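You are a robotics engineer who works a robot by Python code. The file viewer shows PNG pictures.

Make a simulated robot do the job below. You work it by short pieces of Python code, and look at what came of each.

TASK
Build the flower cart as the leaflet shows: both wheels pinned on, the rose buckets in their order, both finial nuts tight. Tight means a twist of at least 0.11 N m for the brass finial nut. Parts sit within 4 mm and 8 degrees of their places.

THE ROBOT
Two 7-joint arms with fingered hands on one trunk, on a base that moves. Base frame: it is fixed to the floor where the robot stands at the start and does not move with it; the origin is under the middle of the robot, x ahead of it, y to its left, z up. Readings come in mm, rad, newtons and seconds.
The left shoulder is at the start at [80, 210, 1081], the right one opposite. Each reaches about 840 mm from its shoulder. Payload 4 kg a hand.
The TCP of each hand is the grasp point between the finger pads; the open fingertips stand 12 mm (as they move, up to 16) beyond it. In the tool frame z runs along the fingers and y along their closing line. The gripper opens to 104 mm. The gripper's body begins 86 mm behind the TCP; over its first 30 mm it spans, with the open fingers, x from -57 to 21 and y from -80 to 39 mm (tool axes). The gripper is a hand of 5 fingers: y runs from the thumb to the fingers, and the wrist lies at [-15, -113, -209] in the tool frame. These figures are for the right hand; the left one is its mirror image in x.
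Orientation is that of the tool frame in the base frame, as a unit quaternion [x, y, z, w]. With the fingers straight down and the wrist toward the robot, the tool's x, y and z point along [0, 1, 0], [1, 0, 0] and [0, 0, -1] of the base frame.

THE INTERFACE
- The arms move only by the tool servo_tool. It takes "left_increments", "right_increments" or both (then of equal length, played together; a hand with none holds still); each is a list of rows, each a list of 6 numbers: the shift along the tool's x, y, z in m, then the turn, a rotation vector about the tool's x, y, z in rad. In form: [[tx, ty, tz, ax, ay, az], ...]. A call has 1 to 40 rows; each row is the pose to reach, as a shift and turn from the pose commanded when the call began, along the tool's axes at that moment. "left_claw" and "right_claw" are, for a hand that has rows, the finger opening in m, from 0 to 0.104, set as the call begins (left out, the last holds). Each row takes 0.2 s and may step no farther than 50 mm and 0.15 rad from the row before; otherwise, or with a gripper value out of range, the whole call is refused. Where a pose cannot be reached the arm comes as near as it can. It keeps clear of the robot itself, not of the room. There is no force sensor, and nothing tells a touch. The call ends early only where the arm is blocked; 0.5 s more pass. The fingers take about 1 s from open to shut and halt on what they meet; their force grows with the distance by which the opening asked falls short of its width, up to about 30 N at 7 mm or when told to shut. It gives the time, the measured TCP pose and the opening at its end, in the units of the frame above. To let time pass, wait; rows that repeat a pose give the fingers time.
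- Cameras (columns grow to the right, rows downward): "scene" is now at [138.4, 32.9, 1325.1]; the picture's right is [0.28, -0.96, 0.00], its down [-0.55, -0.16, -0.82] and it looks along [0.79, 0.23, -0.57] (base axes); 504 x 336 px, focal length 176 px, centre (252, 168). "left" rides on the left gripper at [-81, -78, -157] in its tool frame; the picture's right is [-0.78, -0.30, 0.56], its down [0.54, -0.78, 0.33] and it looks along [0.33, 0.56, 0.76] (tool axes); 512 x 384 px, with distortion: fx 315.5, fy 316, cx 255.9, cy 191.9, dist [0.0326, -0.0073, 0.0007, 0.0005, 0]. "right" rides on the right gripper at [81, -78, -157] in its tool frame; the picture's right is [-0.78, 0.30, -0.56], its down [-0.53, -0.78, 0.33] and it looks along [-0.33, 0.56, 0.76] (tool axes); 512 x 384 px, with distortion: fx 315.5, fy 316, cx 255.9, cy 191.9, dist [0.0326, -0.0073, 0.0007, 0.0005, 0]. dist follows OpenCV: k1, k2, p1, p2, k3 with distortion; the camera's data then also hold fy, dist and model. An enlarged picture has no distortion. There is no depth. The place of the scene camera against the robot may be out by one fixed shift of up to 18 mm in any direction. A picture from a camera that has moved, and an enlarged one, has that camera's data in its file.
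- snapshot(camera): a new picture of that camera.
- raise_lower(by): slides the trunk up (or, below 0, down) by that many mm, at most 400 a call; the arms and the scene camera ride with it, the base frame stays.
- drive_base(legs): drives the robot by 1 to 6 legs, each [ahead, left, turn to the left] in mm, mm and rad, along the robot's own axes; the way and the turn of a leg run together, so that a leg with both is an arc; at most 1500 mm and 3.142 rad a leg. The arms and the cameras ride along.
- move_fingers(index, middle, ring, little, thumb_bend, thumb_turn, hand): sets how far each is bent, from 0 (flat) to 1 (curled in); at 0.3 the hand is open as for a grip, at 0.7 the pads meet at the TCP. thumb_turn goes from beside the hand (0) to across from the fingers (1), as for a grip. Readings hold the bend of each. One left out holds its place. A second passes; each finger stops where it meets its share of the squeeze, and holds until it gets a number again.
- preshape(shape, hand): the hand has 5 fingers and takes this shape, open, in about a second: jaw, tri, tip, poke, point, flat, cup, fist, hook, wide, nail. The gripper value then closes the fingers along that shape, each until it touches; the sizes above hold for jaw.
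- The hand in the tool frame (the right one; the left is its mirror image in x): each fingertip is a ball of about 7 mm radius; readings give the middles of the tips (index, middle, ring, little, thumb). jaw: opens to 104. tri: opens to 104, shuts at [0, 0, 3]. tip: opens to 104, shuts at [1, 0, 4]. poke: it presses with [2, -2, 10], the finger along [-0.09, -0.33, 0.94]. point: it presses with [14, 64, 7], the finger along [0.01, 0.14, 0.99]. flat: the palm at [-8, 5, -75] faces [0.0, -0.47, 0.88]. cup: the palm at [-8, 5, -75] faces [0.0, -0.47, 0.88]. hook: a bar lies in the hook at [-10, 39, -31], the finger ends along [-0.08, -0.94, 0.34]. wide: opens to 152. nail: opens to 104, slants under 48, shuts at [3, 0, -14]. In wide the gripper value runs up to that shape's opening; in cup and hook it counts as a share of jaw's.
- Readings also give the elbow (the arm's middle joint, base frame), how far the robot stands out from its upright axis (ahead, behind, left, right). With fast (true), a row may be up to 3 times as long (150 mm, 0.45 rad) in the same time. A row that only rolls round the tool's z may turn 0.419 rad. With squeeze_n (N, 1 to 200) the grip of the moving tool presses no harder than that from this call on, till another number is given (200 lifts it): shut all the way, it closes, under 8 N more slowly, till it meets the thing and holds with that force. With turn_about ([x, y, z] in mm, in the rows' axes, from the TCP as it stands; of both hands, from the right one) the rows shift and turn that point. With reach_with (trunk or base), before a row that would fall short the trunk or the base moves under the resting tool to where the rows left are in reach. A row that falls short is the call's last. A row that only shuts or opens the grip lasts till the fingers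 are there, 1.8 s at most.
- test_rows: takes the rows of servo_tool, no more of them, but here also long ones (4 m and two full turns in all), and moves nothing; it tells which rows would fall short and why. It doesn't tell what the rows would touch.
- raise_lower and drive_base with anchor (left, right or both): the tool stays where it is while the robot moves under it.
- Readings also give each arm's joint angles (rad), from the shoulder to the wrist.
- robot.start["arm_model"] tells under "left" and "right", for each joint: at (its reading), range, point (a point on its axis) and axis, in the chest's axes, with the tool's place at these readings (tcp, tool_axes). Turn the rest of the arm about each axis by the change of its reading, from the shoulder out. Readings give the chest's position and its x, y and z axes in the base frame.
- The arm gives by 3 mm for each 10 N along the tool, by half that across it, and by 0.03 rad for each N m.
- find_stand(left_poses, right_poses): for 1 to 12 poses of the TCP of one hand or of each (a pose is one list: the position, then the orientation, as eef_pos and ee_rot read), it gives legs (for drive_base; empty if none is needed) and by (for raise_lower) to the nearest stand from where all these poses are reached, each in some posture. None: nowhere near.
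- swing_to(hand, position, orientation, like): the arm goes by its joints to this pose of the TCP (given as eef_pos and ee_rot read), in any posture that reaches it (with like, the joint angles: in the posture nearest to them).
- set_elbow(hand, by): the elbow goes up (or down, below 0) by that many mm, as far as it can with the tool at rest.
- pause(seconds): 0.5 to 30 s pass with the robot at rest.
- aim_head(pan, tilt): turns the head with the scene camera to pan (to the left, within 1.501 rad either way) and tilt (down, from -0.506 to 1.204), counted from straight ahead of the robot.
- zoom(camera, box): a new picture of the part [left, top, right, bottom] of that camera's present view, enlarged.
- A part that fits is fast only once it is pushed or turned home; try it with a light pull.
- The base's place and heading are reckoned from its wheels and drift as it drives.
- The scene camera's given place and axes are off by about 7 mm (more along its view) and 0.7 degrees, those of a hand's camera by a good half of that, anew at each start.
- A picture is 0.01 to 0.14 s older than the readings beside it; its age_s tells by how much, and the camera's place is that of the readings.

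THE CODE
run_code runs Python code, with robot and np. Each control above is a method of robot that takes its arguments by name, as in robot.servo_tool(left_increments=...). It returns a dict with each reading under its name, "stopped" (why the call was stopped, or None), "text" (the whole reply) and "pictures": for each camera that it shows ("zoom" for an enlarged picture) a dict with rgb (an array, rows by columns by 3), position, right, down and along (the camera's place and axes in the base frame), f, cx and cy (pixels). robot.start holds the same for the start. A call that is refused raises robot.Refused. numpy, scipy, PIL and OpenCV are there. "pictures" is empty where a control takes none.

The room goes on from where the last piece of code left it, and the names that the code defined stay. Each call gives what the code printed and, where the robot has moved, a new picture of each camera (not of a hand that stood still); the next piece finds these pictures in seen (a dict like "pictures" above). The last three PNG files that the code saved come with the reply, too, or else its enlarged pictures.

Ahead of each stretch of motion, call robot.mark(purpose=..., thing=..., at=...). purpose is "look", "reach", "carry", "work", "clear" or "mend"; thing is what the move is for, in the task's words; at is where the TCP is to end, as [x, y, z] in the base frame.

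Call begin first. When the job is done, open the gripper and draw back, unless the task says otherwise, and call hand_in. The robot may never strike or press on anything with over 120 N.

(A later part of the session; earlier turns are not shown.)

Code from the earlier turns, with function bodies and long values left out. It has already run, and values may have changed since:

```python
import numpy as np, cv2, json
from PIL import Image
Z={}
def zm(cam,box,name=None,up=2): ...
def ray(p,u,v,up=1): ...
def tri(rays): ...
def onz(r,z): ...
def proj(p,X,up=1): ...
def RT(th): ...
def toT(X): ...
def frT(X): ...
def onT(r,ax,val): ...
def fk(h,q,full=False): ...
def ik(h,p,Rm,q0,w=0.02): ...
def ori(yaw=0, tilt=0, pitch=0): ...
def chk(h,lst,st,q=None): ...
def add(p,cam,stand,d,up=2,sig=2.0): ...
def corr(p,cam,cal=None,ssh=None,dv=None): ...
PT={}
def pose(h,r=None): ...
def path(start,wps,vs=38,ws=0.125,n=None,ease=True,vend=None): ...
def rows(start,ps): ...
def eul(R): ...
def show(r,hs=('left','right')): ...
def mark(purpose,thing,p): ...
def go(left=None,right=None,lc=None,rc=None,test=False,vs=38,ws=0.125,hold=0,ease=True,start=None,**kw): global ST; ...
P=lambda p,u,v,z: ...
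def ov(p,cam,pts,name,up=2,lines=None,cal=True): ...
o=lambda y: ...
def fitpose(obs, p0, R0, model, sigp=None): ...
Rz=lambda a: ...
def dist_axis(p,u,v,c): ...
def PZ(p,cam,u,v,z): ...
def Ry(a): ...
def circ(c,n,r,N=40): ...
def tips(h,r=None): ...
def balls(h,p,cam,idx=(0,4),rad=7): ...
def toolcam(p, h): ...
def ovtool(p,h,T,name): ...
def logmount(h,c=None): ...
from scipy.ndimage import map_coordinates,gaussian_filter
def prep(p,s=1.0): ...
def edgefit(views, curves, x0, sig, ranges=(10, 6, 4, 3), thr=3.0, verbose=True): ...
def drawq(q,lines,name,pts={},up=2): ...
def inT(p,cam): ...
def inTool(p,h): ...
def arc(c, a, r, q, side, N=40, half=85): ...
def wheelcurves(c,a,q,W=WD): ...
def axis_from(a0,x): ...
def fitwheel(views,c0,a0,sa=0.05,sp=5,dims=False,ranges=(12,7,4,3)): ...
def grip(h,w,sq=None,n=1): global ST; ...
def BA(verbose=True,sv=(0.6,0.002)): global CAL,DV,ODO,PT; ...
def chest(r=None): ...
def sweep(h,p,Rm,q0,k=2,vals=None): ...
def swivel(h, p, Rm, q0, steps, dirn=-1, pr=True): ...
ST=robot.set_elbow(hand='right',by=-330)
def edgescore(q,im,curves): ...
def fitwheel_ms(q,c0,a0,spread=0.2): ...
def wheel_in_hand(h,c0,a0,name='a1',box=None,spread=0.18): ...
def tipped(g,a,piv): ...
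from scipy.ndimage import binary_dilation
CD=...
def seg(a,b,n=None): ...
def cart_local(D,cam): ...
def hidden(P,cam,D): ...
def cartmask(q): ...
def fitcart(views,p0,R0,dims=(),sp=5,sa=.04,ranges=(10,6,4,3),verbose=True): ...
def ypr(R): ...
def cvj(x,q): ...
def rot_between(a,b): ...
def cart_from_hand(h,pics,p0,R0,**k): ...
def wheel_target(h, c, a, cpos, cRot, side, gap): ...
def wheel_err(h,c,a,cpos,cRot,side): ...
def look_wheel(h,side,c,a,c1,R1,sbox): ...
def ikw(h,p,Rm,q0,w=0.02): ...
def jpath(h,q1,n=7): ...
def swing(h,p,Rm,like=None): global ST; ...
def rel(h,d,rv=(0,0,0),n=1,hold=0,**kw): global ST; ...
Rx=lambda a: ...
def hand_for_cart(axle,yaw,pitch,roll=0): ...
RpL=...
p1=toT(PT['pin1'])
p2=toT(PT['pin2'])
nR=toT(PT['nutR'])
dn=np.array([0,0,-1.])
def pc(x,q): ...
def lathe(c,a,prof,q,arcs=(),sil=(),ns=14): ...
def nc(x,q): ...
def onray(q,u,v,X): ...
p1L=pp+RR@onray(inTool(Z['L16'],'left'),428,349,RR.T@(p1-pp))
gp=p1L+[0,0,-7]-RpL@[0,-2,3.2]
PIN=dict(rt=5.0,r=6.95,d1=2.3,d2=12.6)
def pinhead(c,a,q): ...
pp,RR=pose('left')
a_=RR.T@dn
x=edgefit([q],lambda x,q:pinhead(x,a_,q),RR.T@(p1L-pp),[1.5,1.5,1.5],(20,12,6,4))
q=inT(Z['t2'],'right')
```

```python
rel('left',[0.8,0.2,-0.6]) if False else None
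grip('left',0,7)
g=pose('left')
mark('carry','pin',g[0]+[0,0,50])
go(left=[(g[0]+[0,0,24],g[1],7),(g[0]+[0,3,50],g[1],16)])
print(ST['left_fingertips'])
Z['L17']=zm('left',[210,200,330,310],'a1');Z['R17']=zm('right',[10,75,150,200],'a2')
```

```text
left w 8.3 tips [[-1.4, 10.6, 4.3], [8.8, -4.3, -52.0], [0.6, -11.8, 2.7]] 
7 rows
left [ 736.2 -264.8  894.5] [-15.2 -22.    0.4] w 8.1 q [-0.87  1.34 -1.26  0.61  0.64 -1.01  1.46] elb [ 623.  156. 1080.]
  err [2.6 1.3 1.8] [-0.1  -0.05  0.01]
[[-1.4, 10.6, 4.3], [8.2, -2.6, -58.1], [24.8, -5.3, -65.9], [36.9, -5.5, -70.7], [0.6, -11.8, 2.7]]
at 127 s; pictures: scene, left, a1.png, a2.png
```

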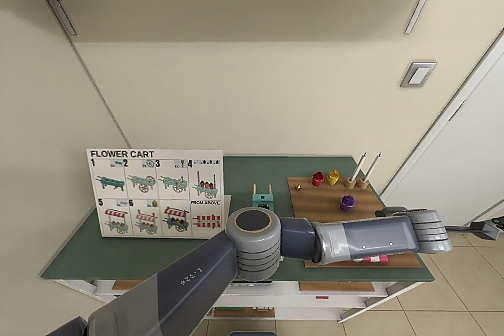

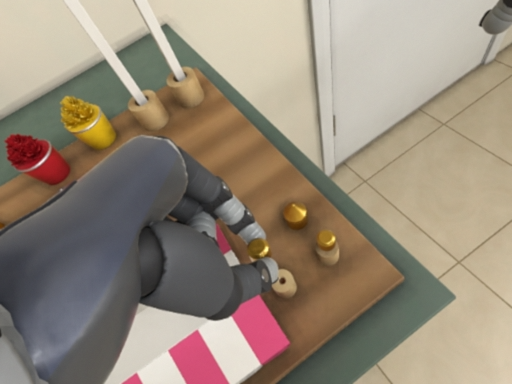

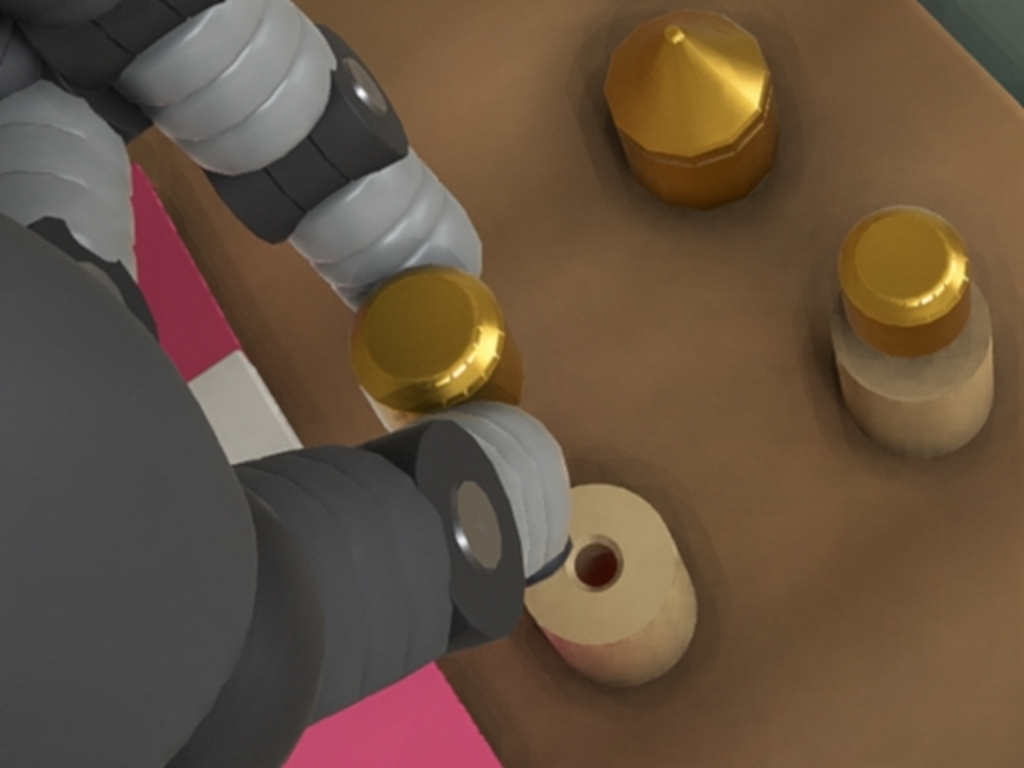

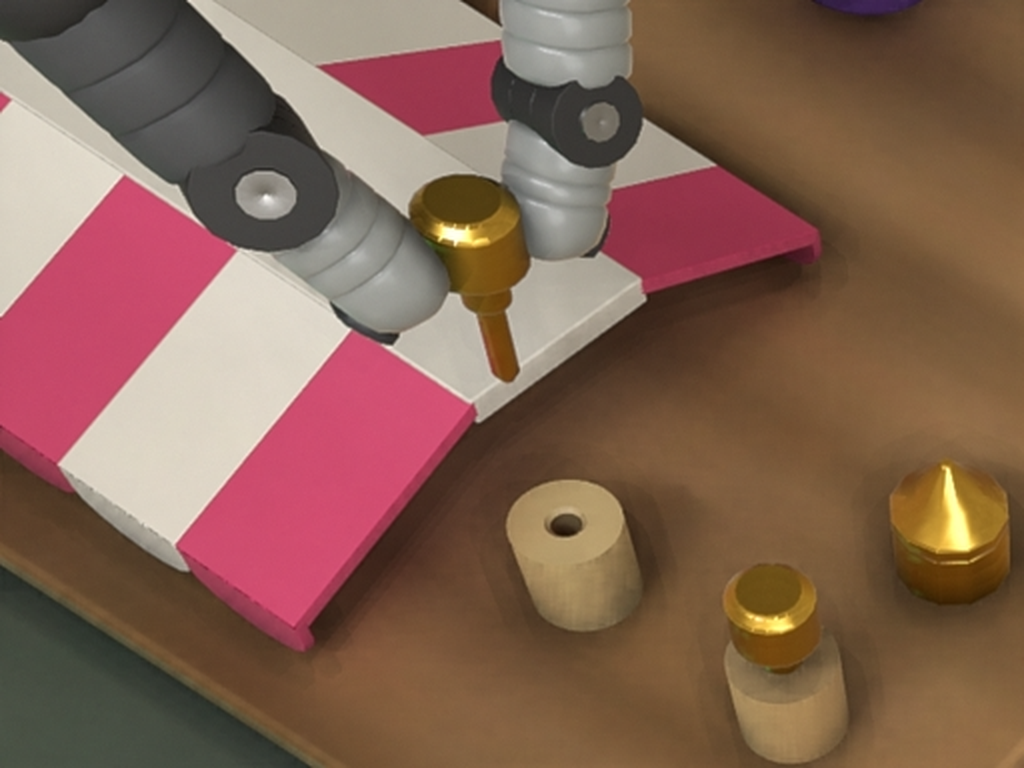

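```python
PIN.update(rc=3.2,d3=20.3,rs=2.0,L=37.0)
def pinall(c,a,q,P=PIN,shaft=True):
    C=lathe(c,a,None,q,[(0,P['rt'],0,0),(P['d1'],P['r'],0,0),(P['d2'],P['r'],1,75)],[(P['d1'],P['r'],P['d2'],P['r'])])
    if shaft: C+=lathe(c,a,None,q,[(P['d3'],P['rc'],1,75),(P['L'],1.0,1,80)],[(P['d3']-3,P['rc'],P['d3'],P['rc']),(P['d3']+2,P['rs'],P['L']-2.5,P['rs'])],ns=20)
    return C
def goldmask(q,it=4):
    im=gaussian_filter(q['rgb'].astype(float),(1,1,0));R_,G_,B_=im[...,0],im[...,1],im[...,2]
    return binary_dilation((B_<0.42*R_)&(G_>.35*R_)&(R_>50),iterations=it)
pp,RR=pose('left')
def to_tool(q,pp,RR):
    q=dict(q);q['position']=RR.T@(q['position']-pp)
    for k in ('right','down','along'): q[k]=RR.T@q[k]
    return q
qL=inTool(Z['L17'],'left');qR=to_tool(inT(Z['R17'],'right'),pp,RR);qL['mask']=goldmask(qL);qR['mask']=goldmask(qR)
a0=RR.T@dn;c0=tri([ray(qL,421,325,2),ray(qR,461,198,2)]);print(c0,a0);c0=c0[0]
def cvp(x,q):
    P=dict(PIN,rc=PIN['rc']+x[5],d3=PIN['d3']+x[6],rs=PIN['rs']+x[7],L=PIN['L']+x[8])
    return pinall(x[:3]+(x[9:12] if q is qR else 0),axis_from(a0,x[3:5]),q,P,q is qR)
x=edgefit([qL,qR],cvp,np.r_[c0,np.zeros(9)],[2,2,2,.06,.06,.5,1.5,.3,2,.8,.8,.8],(10,6,4,3));print(x)
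pinC,pinA=x[:3].copy(),axis_from(a0,x[3:5]);print(pinC,pinA,'world axis',RR@pinA,'grip',pinC+7*pinA)
drawq(qL,cvp(x,qL),'a1');drawq(qR,cvp(x,qR),'a2')
PIN.update(rc=PIN['rc']+x[5],d3=PIN['d3']+x[6],rs=PIN['rs']+x[7],L=PIN['L']+x[8]);print(PIN)
```

```text
(array([-2.95, -0.67, -4.03]), array([0.52, 0.52])) [ 0.37 -0.01  0.93]
edges 288 inliers 231 med 0.35
[-1.67  0.85 -2.03 -0.04  0.03  1.42 -1.51  0.32  2.09  2.71 -0.99  0.01]
[-1.67  0.85 -2.03] [ 0.41 -0.04  0.91] world axis [-0.02  0.05 -1.  ] grip [1.2  0.58 4.35]
{'rt': 5.0, 'r': 6.95, 'd1': 2.3, 'd2': 12.6, 'rc': np.float64(4.619270665995717), 'd3': np.float64(18.78772872415043), 'rs': np.float64(2.321242947328245), 'L': np.float64(39.087125717499674)}
at 127 s; pictures: a1.png, a2.png
```

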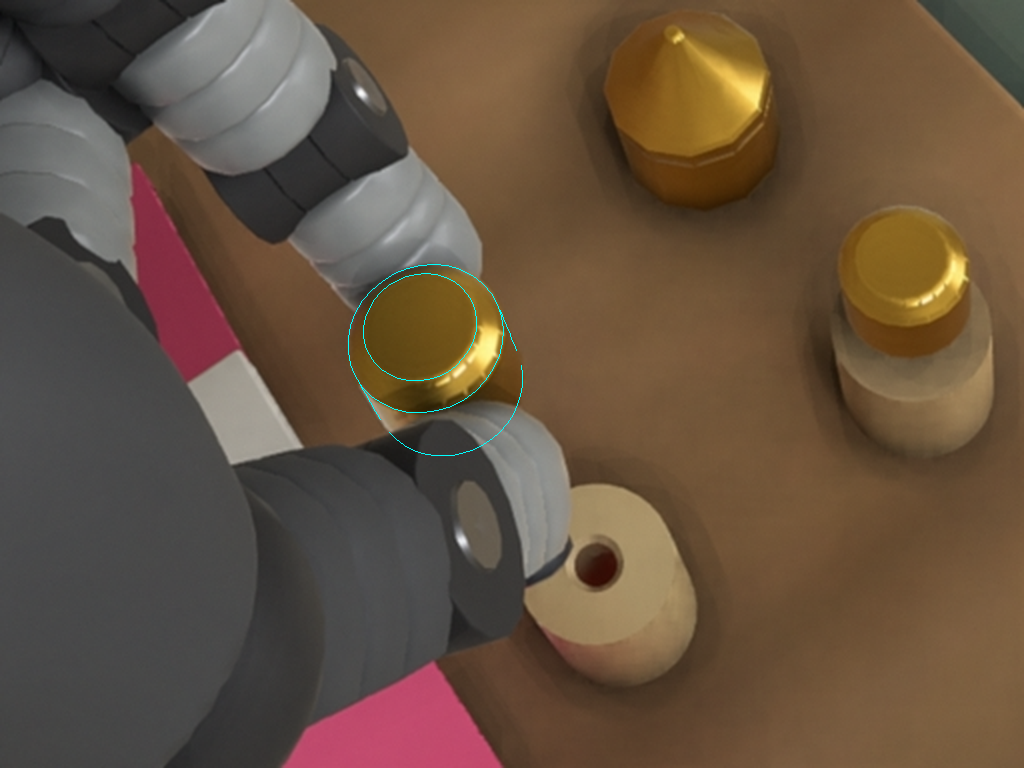

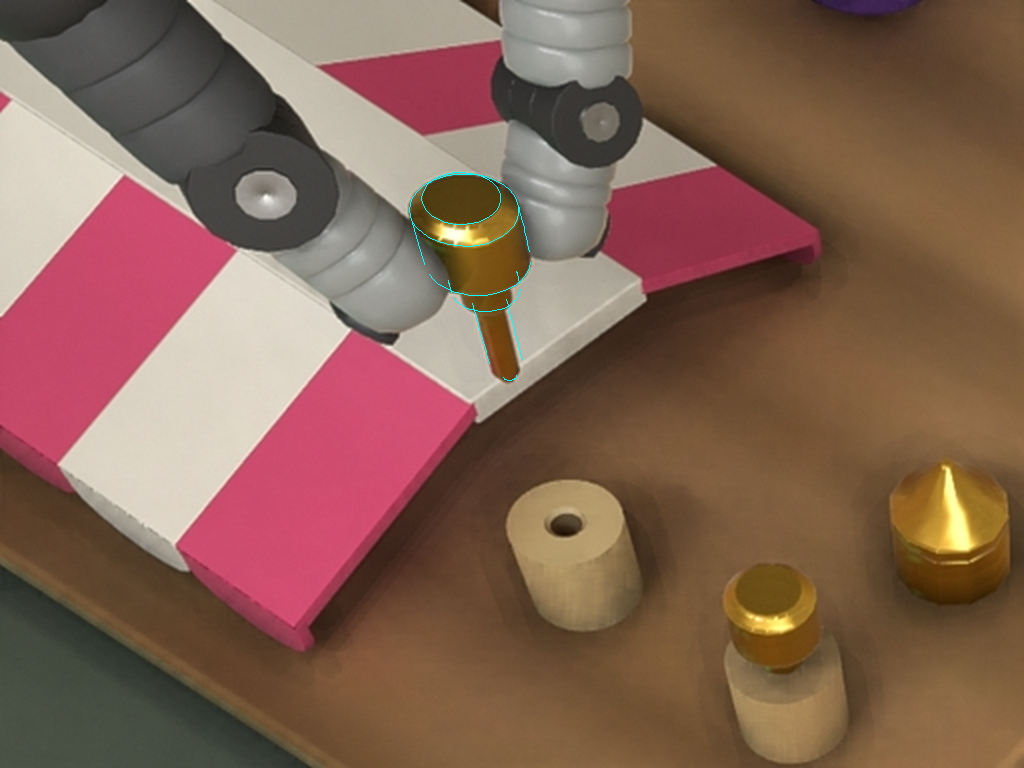

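```python
PIN.update(rc=3.25,d3=20.3,rs=2.0,L=38.5)
def cvp(x,q): return pinall(x[:3]+(x[5:8] if q is qR else 0),axis_from(a0,x[3:5]),q,PIN,q is qR)
qL['mask']=goldmask(qL,2);qR['mask']=goldmask(qR,2)
x=edgefit([qL,qR],cvp,np.r_[c0,np.zeros(5)],[1,1,1,.05,.05,.8,.8,.8],(5,4,3,2));print(x)
pinC,pinA=x[:3].copy(),axis_from(a0,x[3:5]);print(pinC,pinA,'world axis',RR@pinA,'grip',pinC+7*pinA)
drawq(qR,cvp(x,qR),'a2')
c3=np.array([777.7,123.3,895.0]);R3=Rz(0.2)
holeL=c3+R3@[CD['ax'],67.5,CD['az']+6];holeR=c3+R3@[CD['ax'],-67.5,CD['az']+6]
Rin=ori(-25,-22);Rin=rot_between(Rin@pinA,dn)@Rin
Tl=holeL+[0,0,8]-Rin@(pinC+PIN['L']*pinA);print(holeL,Tl,eul(Rin))
RpR=ori(25,22)
wl=[([738,-150,955],ori(-18,-22)),([745,80,965],ori(-24,-22)),([738,190,945],Rin,25),(Tl,Rin,12)]
wr=[([700,-420,935],ori(18,22),6),(p2+[-2,-4,30],RpR,20)]
t=go(left=wl,right=wr,test=True)
if 'every row' in t['text']:
    mark('carry','pin',Tl)
    go(left=wl,right=wr,rc=30,vs=36)
    Z['S18']=zm('scene',[222,215,270,262],'a1');Z['L18']=zm('left',[200,190,360,340],'a2');Z['R18']=zm('right',[150,190,310,330],'a3')
```

```text
edges 252 inliers 230 med 0.26
[-2.35  0.21 -3.33 -0.04  0.04 -0.03 -1.09 -0.25]
[-2.35  0.21 -3.33] [ 0.4  -0.05  0.91] world axis [-0.04  0.04 -1.  ] grip [ 0.48 -0.16  3.06]
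[732.29 190.64 853.78] [732.63 191.37 896.27] [-26.28 -23.87   3.28]
20 rows: every row is in reach
left fingertips at the last pose, as now bent (base frame): [[608.0, 460.0, 891.0], [592.0, 494.0, 944.0], [590.0, 513.0, 944.0], [591.0, 526.0, 944.0], [585.0, 462.0, 891.0]]
right fingertips at the last pose, as now bent (base frame): [[833.0, 36.0, 873.0], [816.0, -23.0, 918.0], [827.0, -39.0, 919.0], [836.0, -48.0, 921.0], [762.0, -44.0, 874.0]]
21 rows
left [731.1 193.3 893.1] [-26.1 -23.8   3.3] w 8.0 q [ 1.05  0.86 -1.59  2.12  0.89 -1.1   0.65] elb [509. 572. 966.]
right [ 734.4 -317.8  877.3] [24.8 22.1  0. ] w 30.0 q [ 1.57  1.02 -1.08  1.21  1.61 -1.63 -0.76] elb [ 412. -311.  995.]
  err [-1.5  1.9 -3.2] [ 0.1  -0.04  0.2 ]
  err [ 2.7 -0.1  0.6] [ 0.12  0.03 -0.19]
at 131 s; pictures: scene, right, left, a1.png, a2.png, a3.png
```

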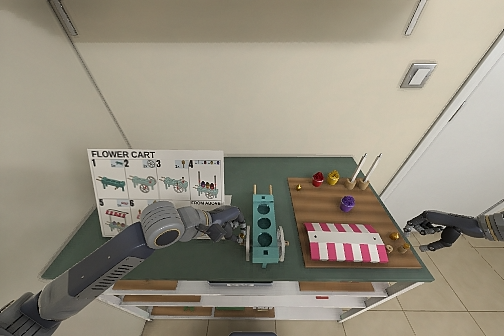

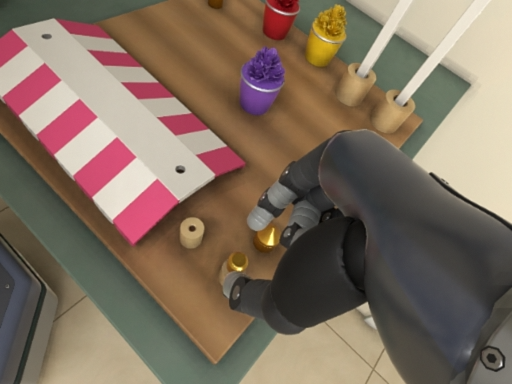

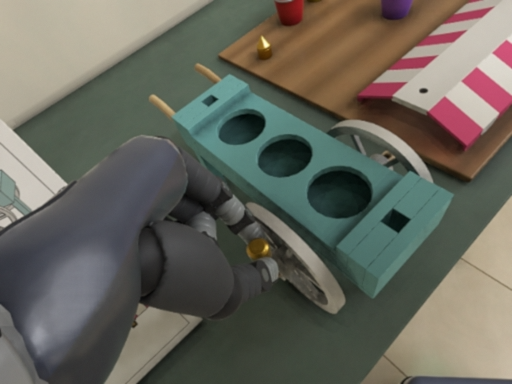

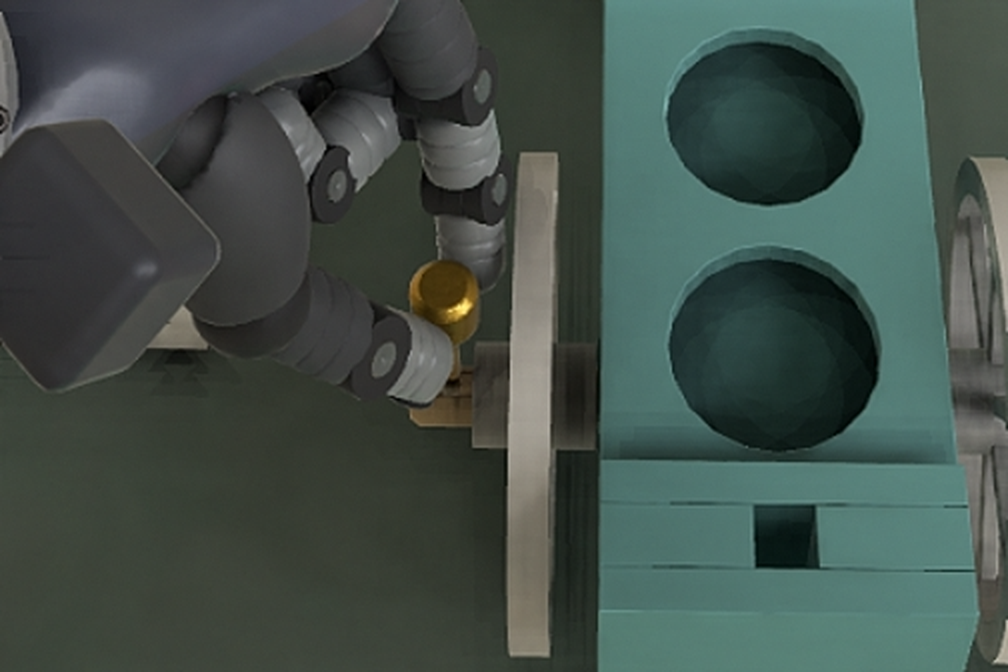

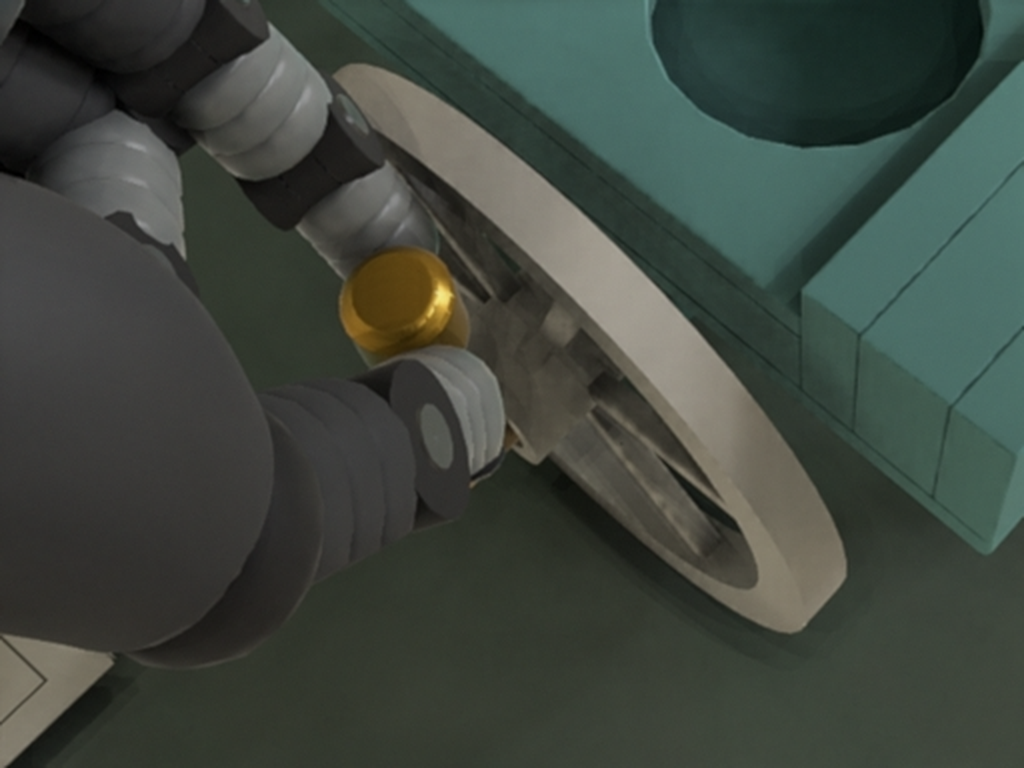

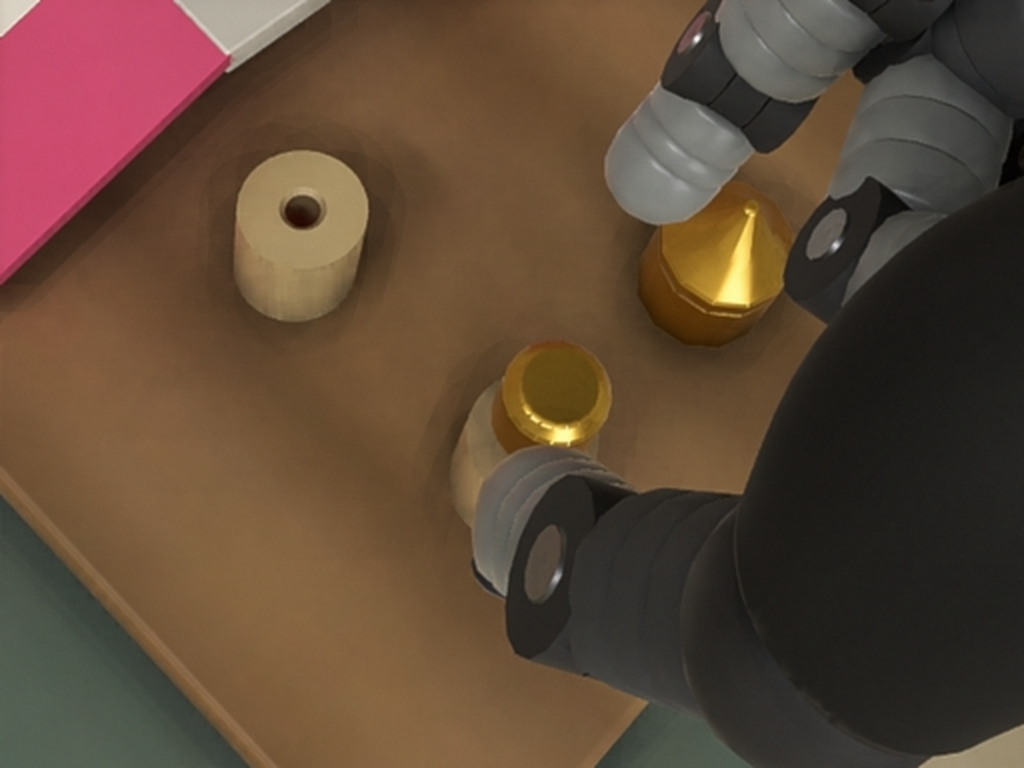

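```python
def holecurve(c,R,side): return circ(c+R@[CD['ax'],side*CD['ph'],CD['az']+5.8],R[:,2],2.4,20)
def look_pin(h,side,pinC,pinA,c3,R3,sbox,fitaxis=True):
    pp,RR=pose(h)
    pc_=zm(h,[140,60,470,320] if h=='left' else [42,60,372,320]);ph_=zm(h,[210,200,330,310] if h=='left' else [182,200,302,310])
    c3,R3,vs,cv=cart_from_hand(h,[pc_],c3,R3,ranges=(8,5,3));print('cart',c3,ypr(R3))
    qs=inT(zm('scene',sbox),'scene');big=inT(zm('scene',[222,178,312,278]),'scene');cs,Rs,_D,cvs=fitcart([big,qs],c3,R3,sp=1.0,sa=.004,ranges=(8,5,3));print('cart(scene)',cs,ypr(Rs))
    def to_cart(q,c,R): return to_tool(q,c,R)
    qh=inTool(ph_,h);qh=to_tool(qh,RR.T@(c3-pp),RR.T@R3);qc=to_tool(qs,cs,Rs)
    qh['mask']=goldmask(qh,2);qc['mask']=goldmask(qc,2)
    c0=R3.T@(pp+RR@pinC-c3);a0=R3.T@RR@pinA
    f=lambda x,q:pinall(x[:3],axis_from(a0,x[3:5]),q,PIN,False)
    x=edgefit([qh,qc],f,np.r_[c0,0,0],[1,1,1,.01,.01],(6,4,3,2));c,a=x[:3],axis_from(a0,x[3:5])
    H=np.array([CD['ax'],side*CD['ph'],CD['az']+6]);tip=c+PIN['L']*a
    print('head-hole',(c-H).round(2),'prior',(c0-H).round(2),'axis',a.round(3),'tip-hole',(tip-H).round(2))
    hc=holecurve(np.zeros(3),np.eye(3),side)
    drawq(qh,pinall(c,a,qh)+[hc],'a1');drawq(qc,pinall(c,a,qc)+[hc],'a2')
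    Image.fromarray(qc['rgb']).resize((1008,672),Image.LANCZOS).point(lambda v:min(255,int(v*1.7))).save('a3.png')
    return RR.T@(c3+R3@c-pp),RR.T@R3@a,c3,R3,tip-H,qc
pinC,pinA,c3,R3,e,qc=look_pin('left',1,pinC,pinA,c3,R3,[230,228,256,247])
```

```text
edges 556 inliers 523 med 0.24
cart [777.29 125.46 894.2 ] [0.31 0.01 0.48]
edges 760 inliers 708 med 0.23
cart(scene) [777.53 123.1  893.51] [ 0.28 -0.11  0.23]
edges 127 inliers 116 med 0.29
head-hole [-0.06 -0.37 42.07] prior [-0.97 -0.17 43.55] axis [ 0.01 -0.01 -1.  ] tip-hole [ 0.33 -0.85  3.58]
at 131 s; pictures: a1.png, a2.png, a3.png
```

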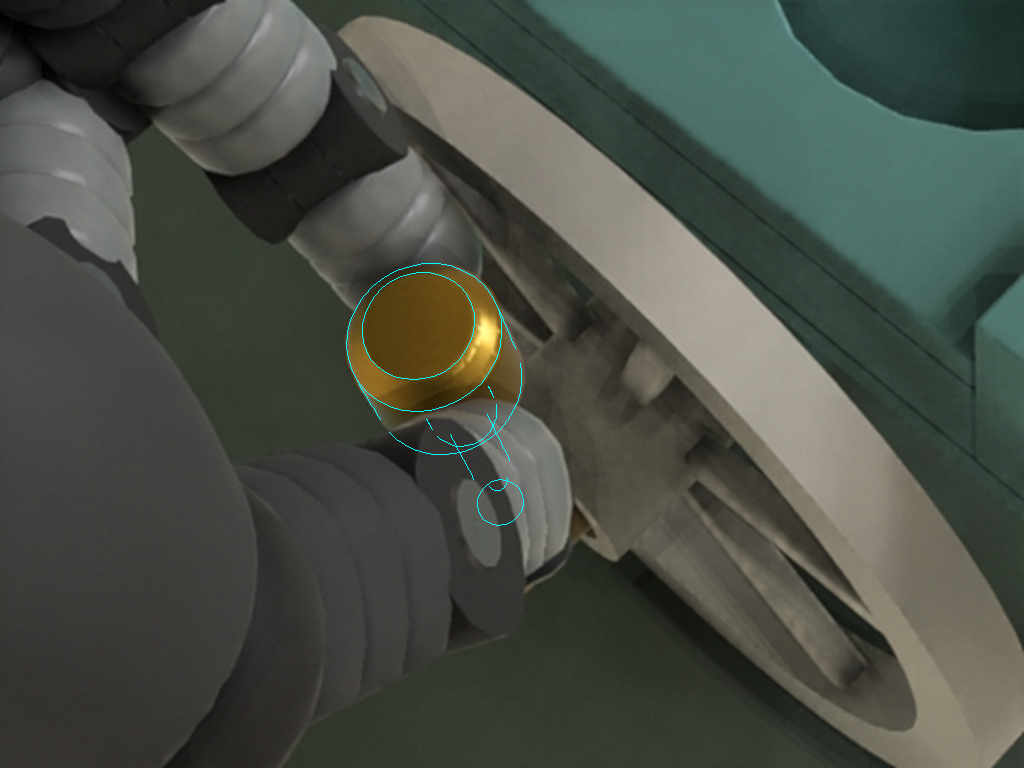

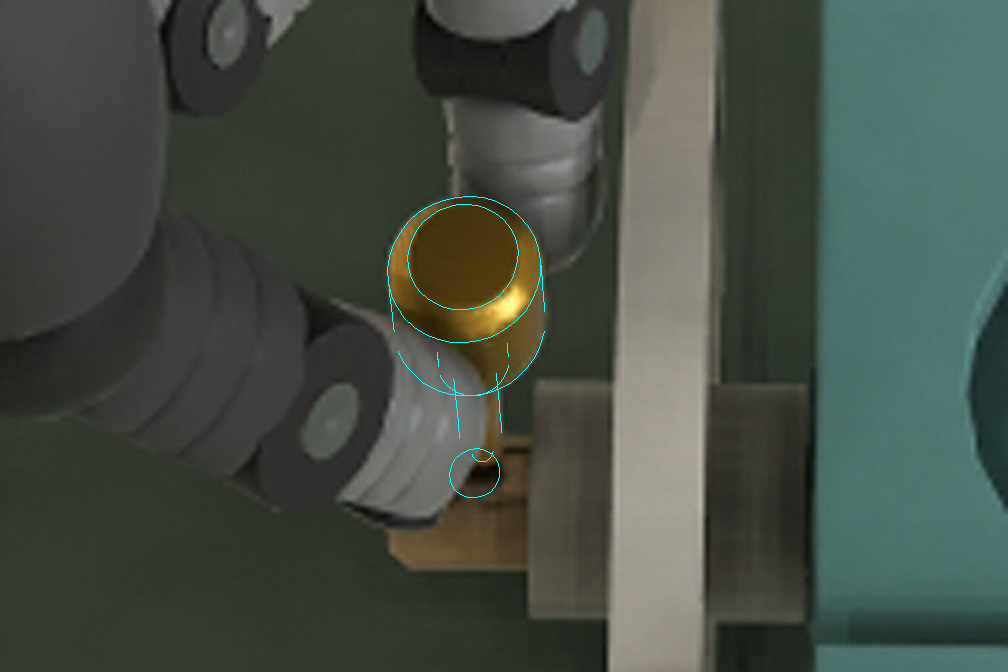

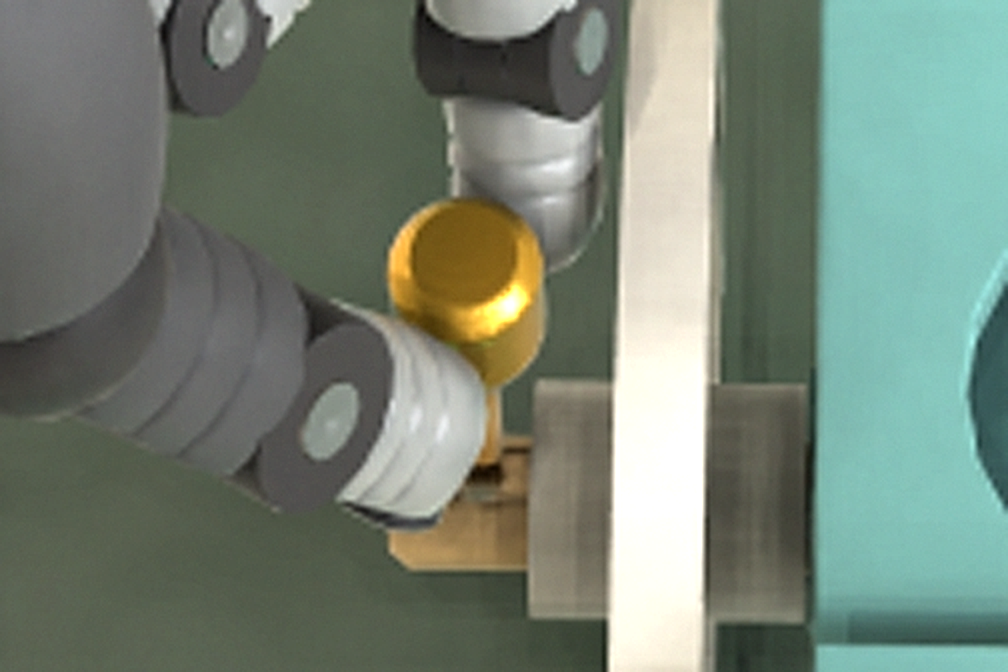

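```python
CD['ph']=67.1
g=pose('left')
fix=np.array([-0.2,0.25,0])
mark('work','pin',g[0]+[0,0,-22])
go(left=[(g[0]+fix+[0,0,-2],g[1],1.5),(g[0]+fix+[0,0,-10],g[1],3)])
pinC,pinA,c3,R3,e,qc=look_pin('left',1,pinC,pinA,c3,R3,[230,228,256,247])
```

```text
6 rows
left [730.7 191.9 886.8] [-26.2 -23.9   3.5] w 8.3 q [ 1.07  0.84 -1.62  2.11  0.87 -1.08  0.64] elb [503. 567. 962.]
  err [-0.3 -1.6  3.7] [-0.23 -0.09 -0.05]
edges 556 inliers 525 med 0.25
cart [778.02 124.26 894.77] [0.25 0.24 0.13]
edges 742 inliers 685 med 0.23
cart(scene) [777.94 123.54 893.48] [0.31 0.02 0.08]
edges 120 inliers 110 med 0.26
head-hole [-1.79 -0.34 36.86] prior [-1.29 -0.15 35.43] axis [ 0.02 -0.01 -1.  ] tip-hole [-1.17 -0.76 -1.64]
at 133 s; pictures: scene, left, a1.png, a2.png, a3.png
```

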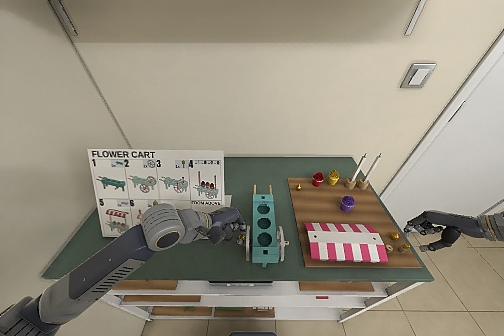

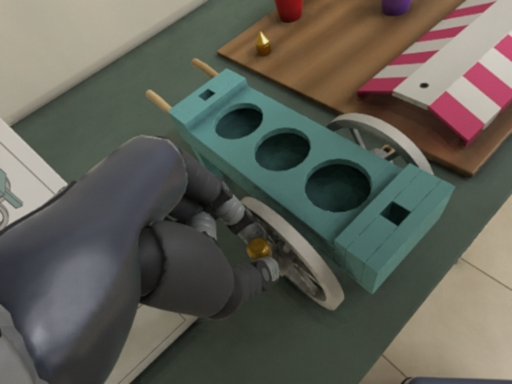

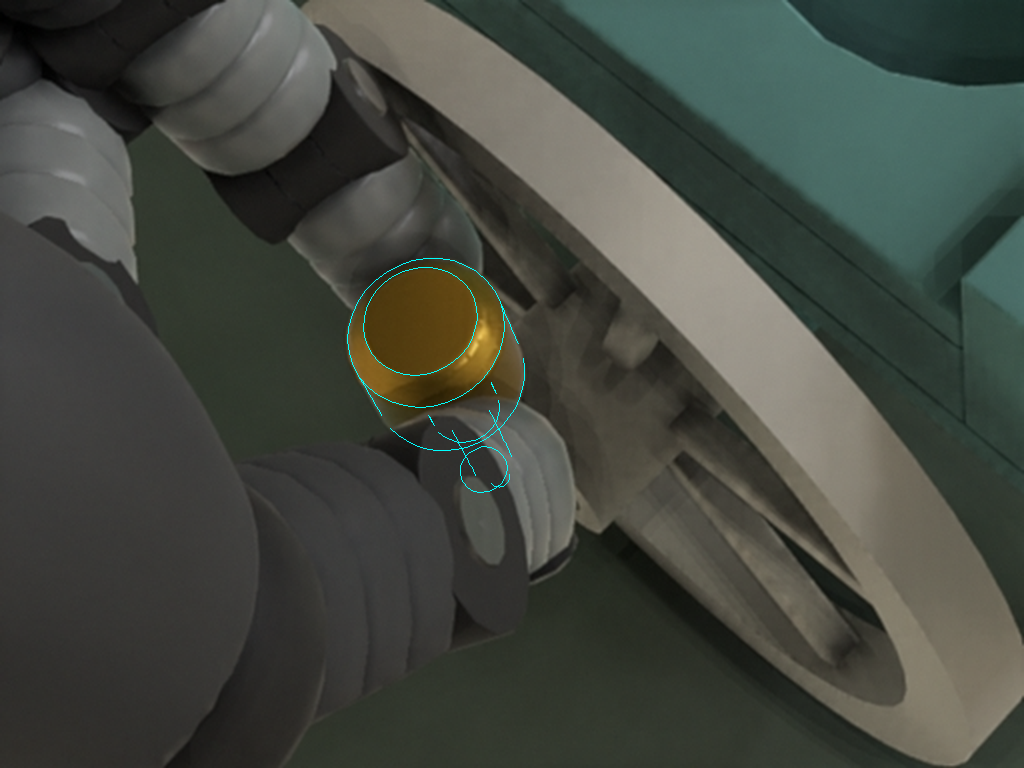

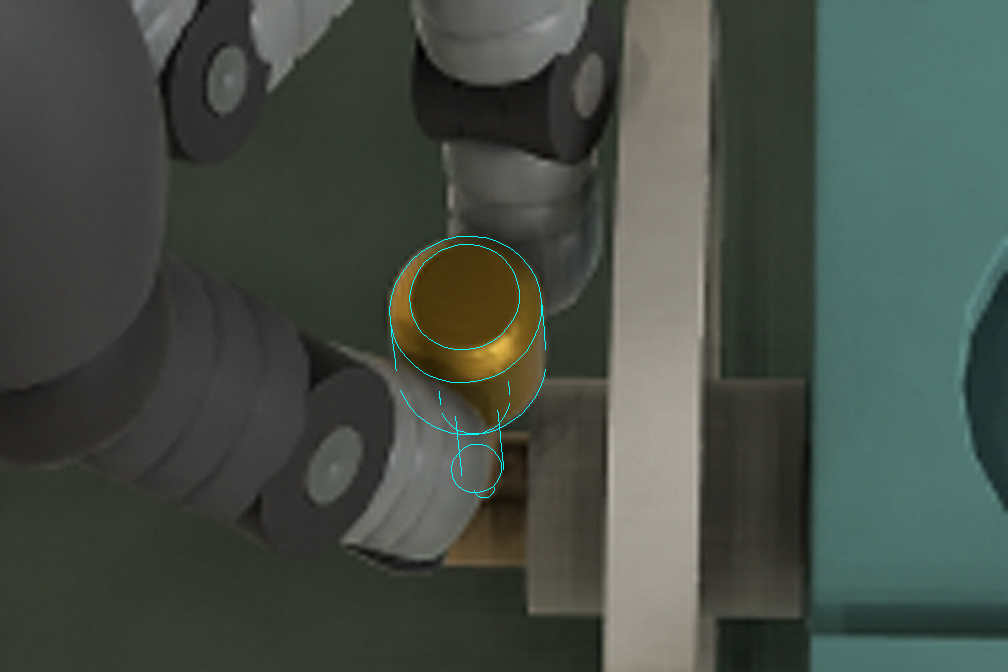

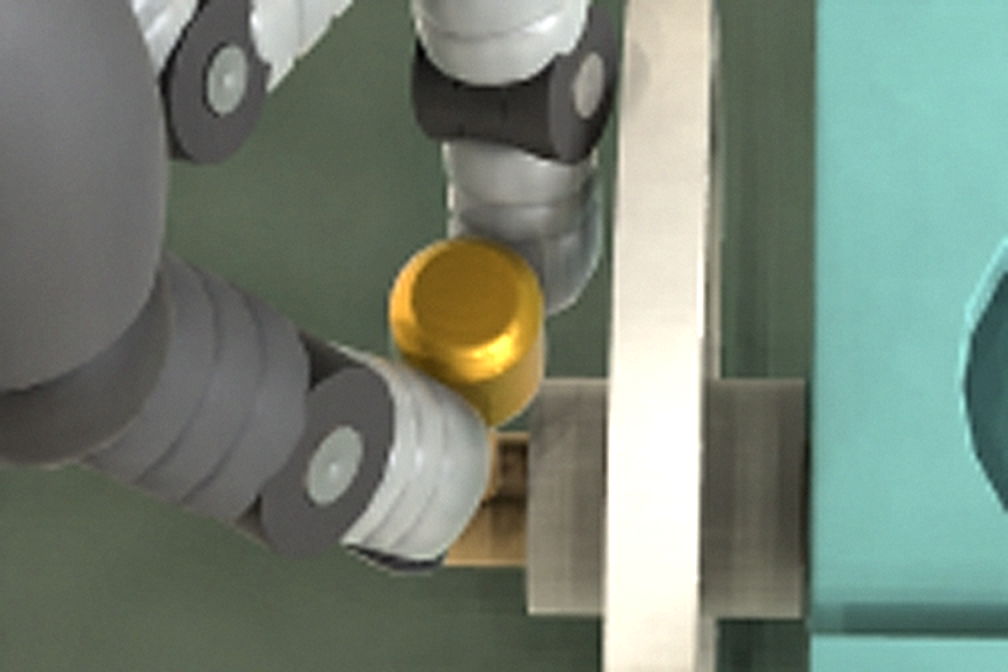

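```python
def about(g,P,Rw,shift=(0,0,0)): return (P+Rw@(g[0]-P)+np.array(shift,float),Rw@g[1])
g=pose('left');P=g[0]+g[1]@pinC
go(left=[about(g,P,Rz(8),[1.3,0.4,0])],ws=0.05,hold=1)
pinC,pinA,c3,R3,e,qc=look_pin('left',1,pinC,pinA,c3,R3,[230,228,256,247])
```

```text
5 rows
left [731.9 192.  885.9] [-18.2 -24.2   3.3] w 8.3 q [ 1.08  0.79 -1.65  2.17  0.7  -1.14  0.82] elb [499. 562. 946.]
  err [ 0.1 -0.3 -0.9] [-0.17  0.26 -0.09]
edges 548 inliers 507 med 0.24
cart [778.3  124.2  893.92] [0.06 0.28 0.22]
edges 719 inliers 666 med 0.24
cart(scene) [778.57 123.45 893.59] [0.16 0.11 0.12]
edges 124 inliers 114 med 0.26
head-hole [-0.59 -0.58 36.4 ] prior [-0.87 -0.29 36.68] axis [ 0.01 -0.01 -1.  ] tip-hole [-0.07 -1.02 -2.09]
at 134 s; pictures: scene, left, a1.png, a2.png, a3.png
```

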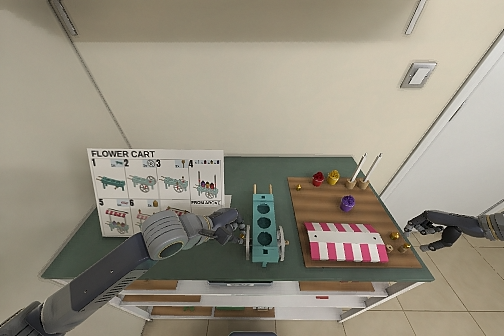

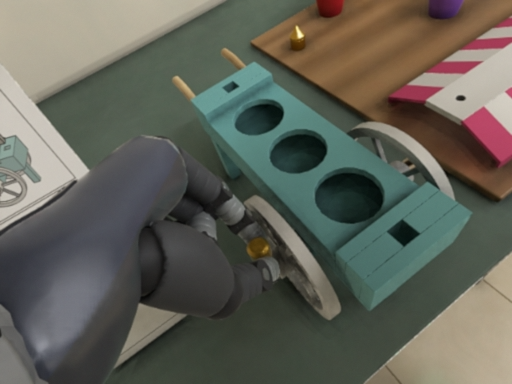

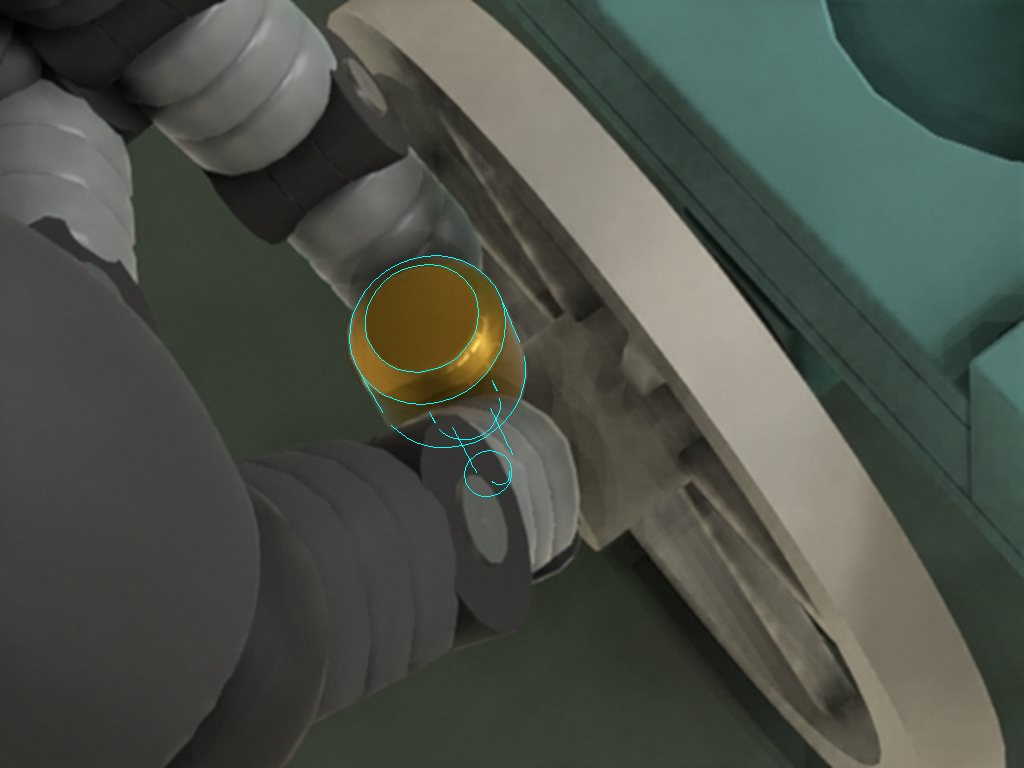

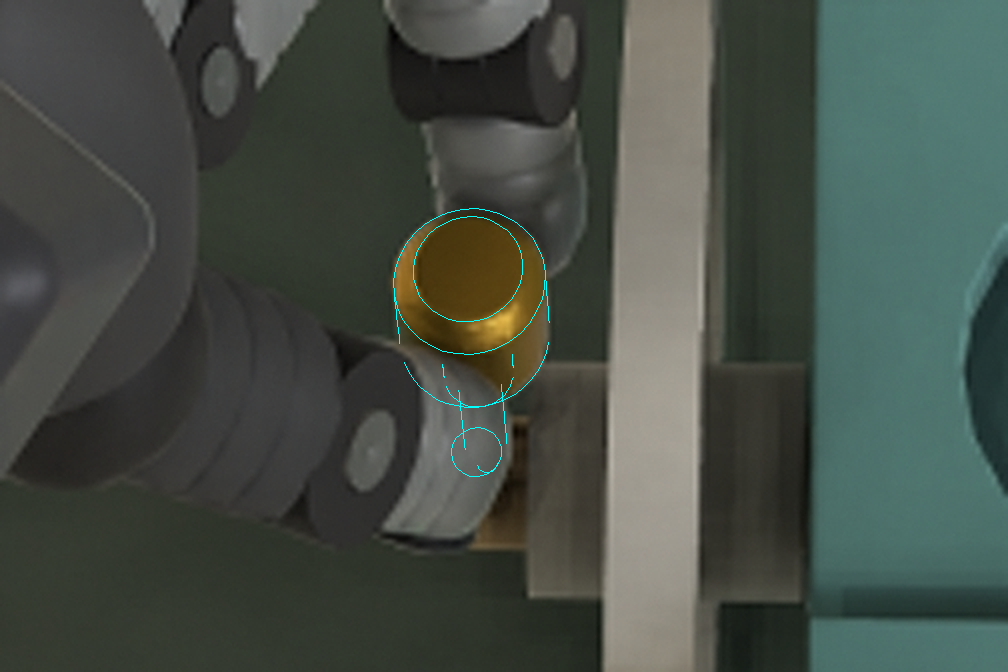

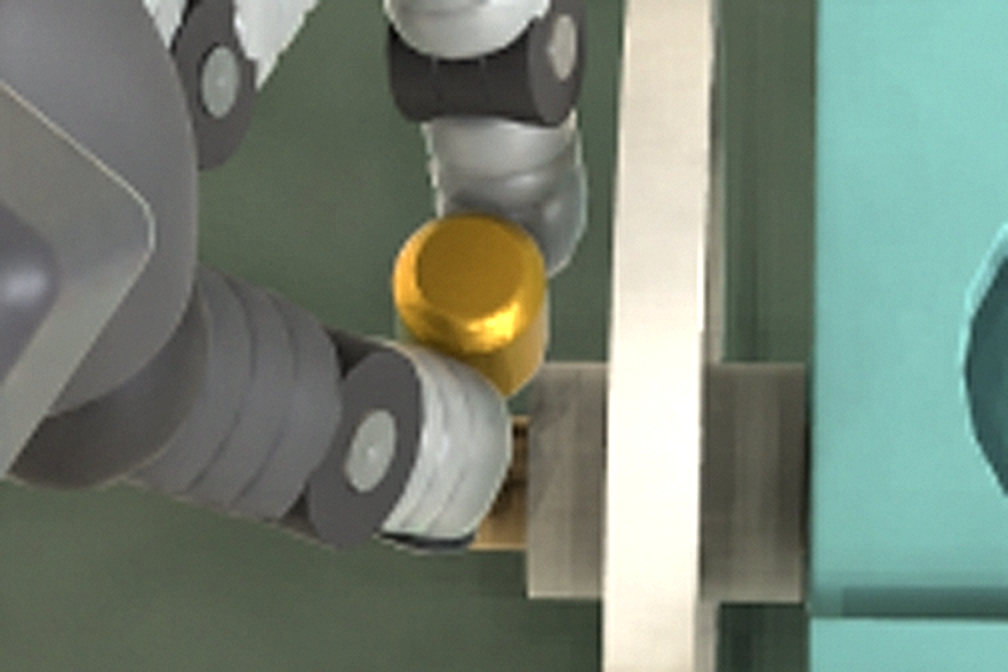

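```python
g=pose('left')
go(left=[(g[0]+[0.2,0.3,-5],g[1],2)],hold=1,squeeze_n=9)
pinC,pinA,c3,R3,e,qc=look_pin('left',1,pinC,pinA,c3,R3,[230,228,256,247]);print(ST['left_fingertips'],pinC)
```

```text
5 rows
left [730.9 191.4 879.4] [-18.1 -24.1   3. ] w 8.7 q [ 1.09  0.78 -1.67  2.15  0.68 -1.12  0.81] elb [495. 561. 946.]
  err [-1.2 -0.9 -1.5] [0.18 0.21 0.03]
edges 544 inliers 494 med 0.24
cart [776.81 123.7  894.35] [0.45 0.17 0.53]
edges 728 inliers 673 med 0.23
cart(scene) [778.5  123.43 893.5 ] [ 0.51 -0.15  0.03]
edges 124 inliers 116 med 0.25
head-hole [ 2.07 -0.46 27.86] prior [ 0.35 -0.52 29.19] axis [ 0.01  0.03 -1.  ] tip-hole [  2.47   0.68 -10.62]
[[-0.5, 12.6, 4.8], [8.2, -2.6, -58.1], [24.7, -4.0, -66.0], [36.9, -5.5, -70.7], [0.3, -11.7, 2.8]] [-1.42  2.64 -1.78]
at 136 s; pictures: scene, left, a1.png, a2.png, a3.png
```

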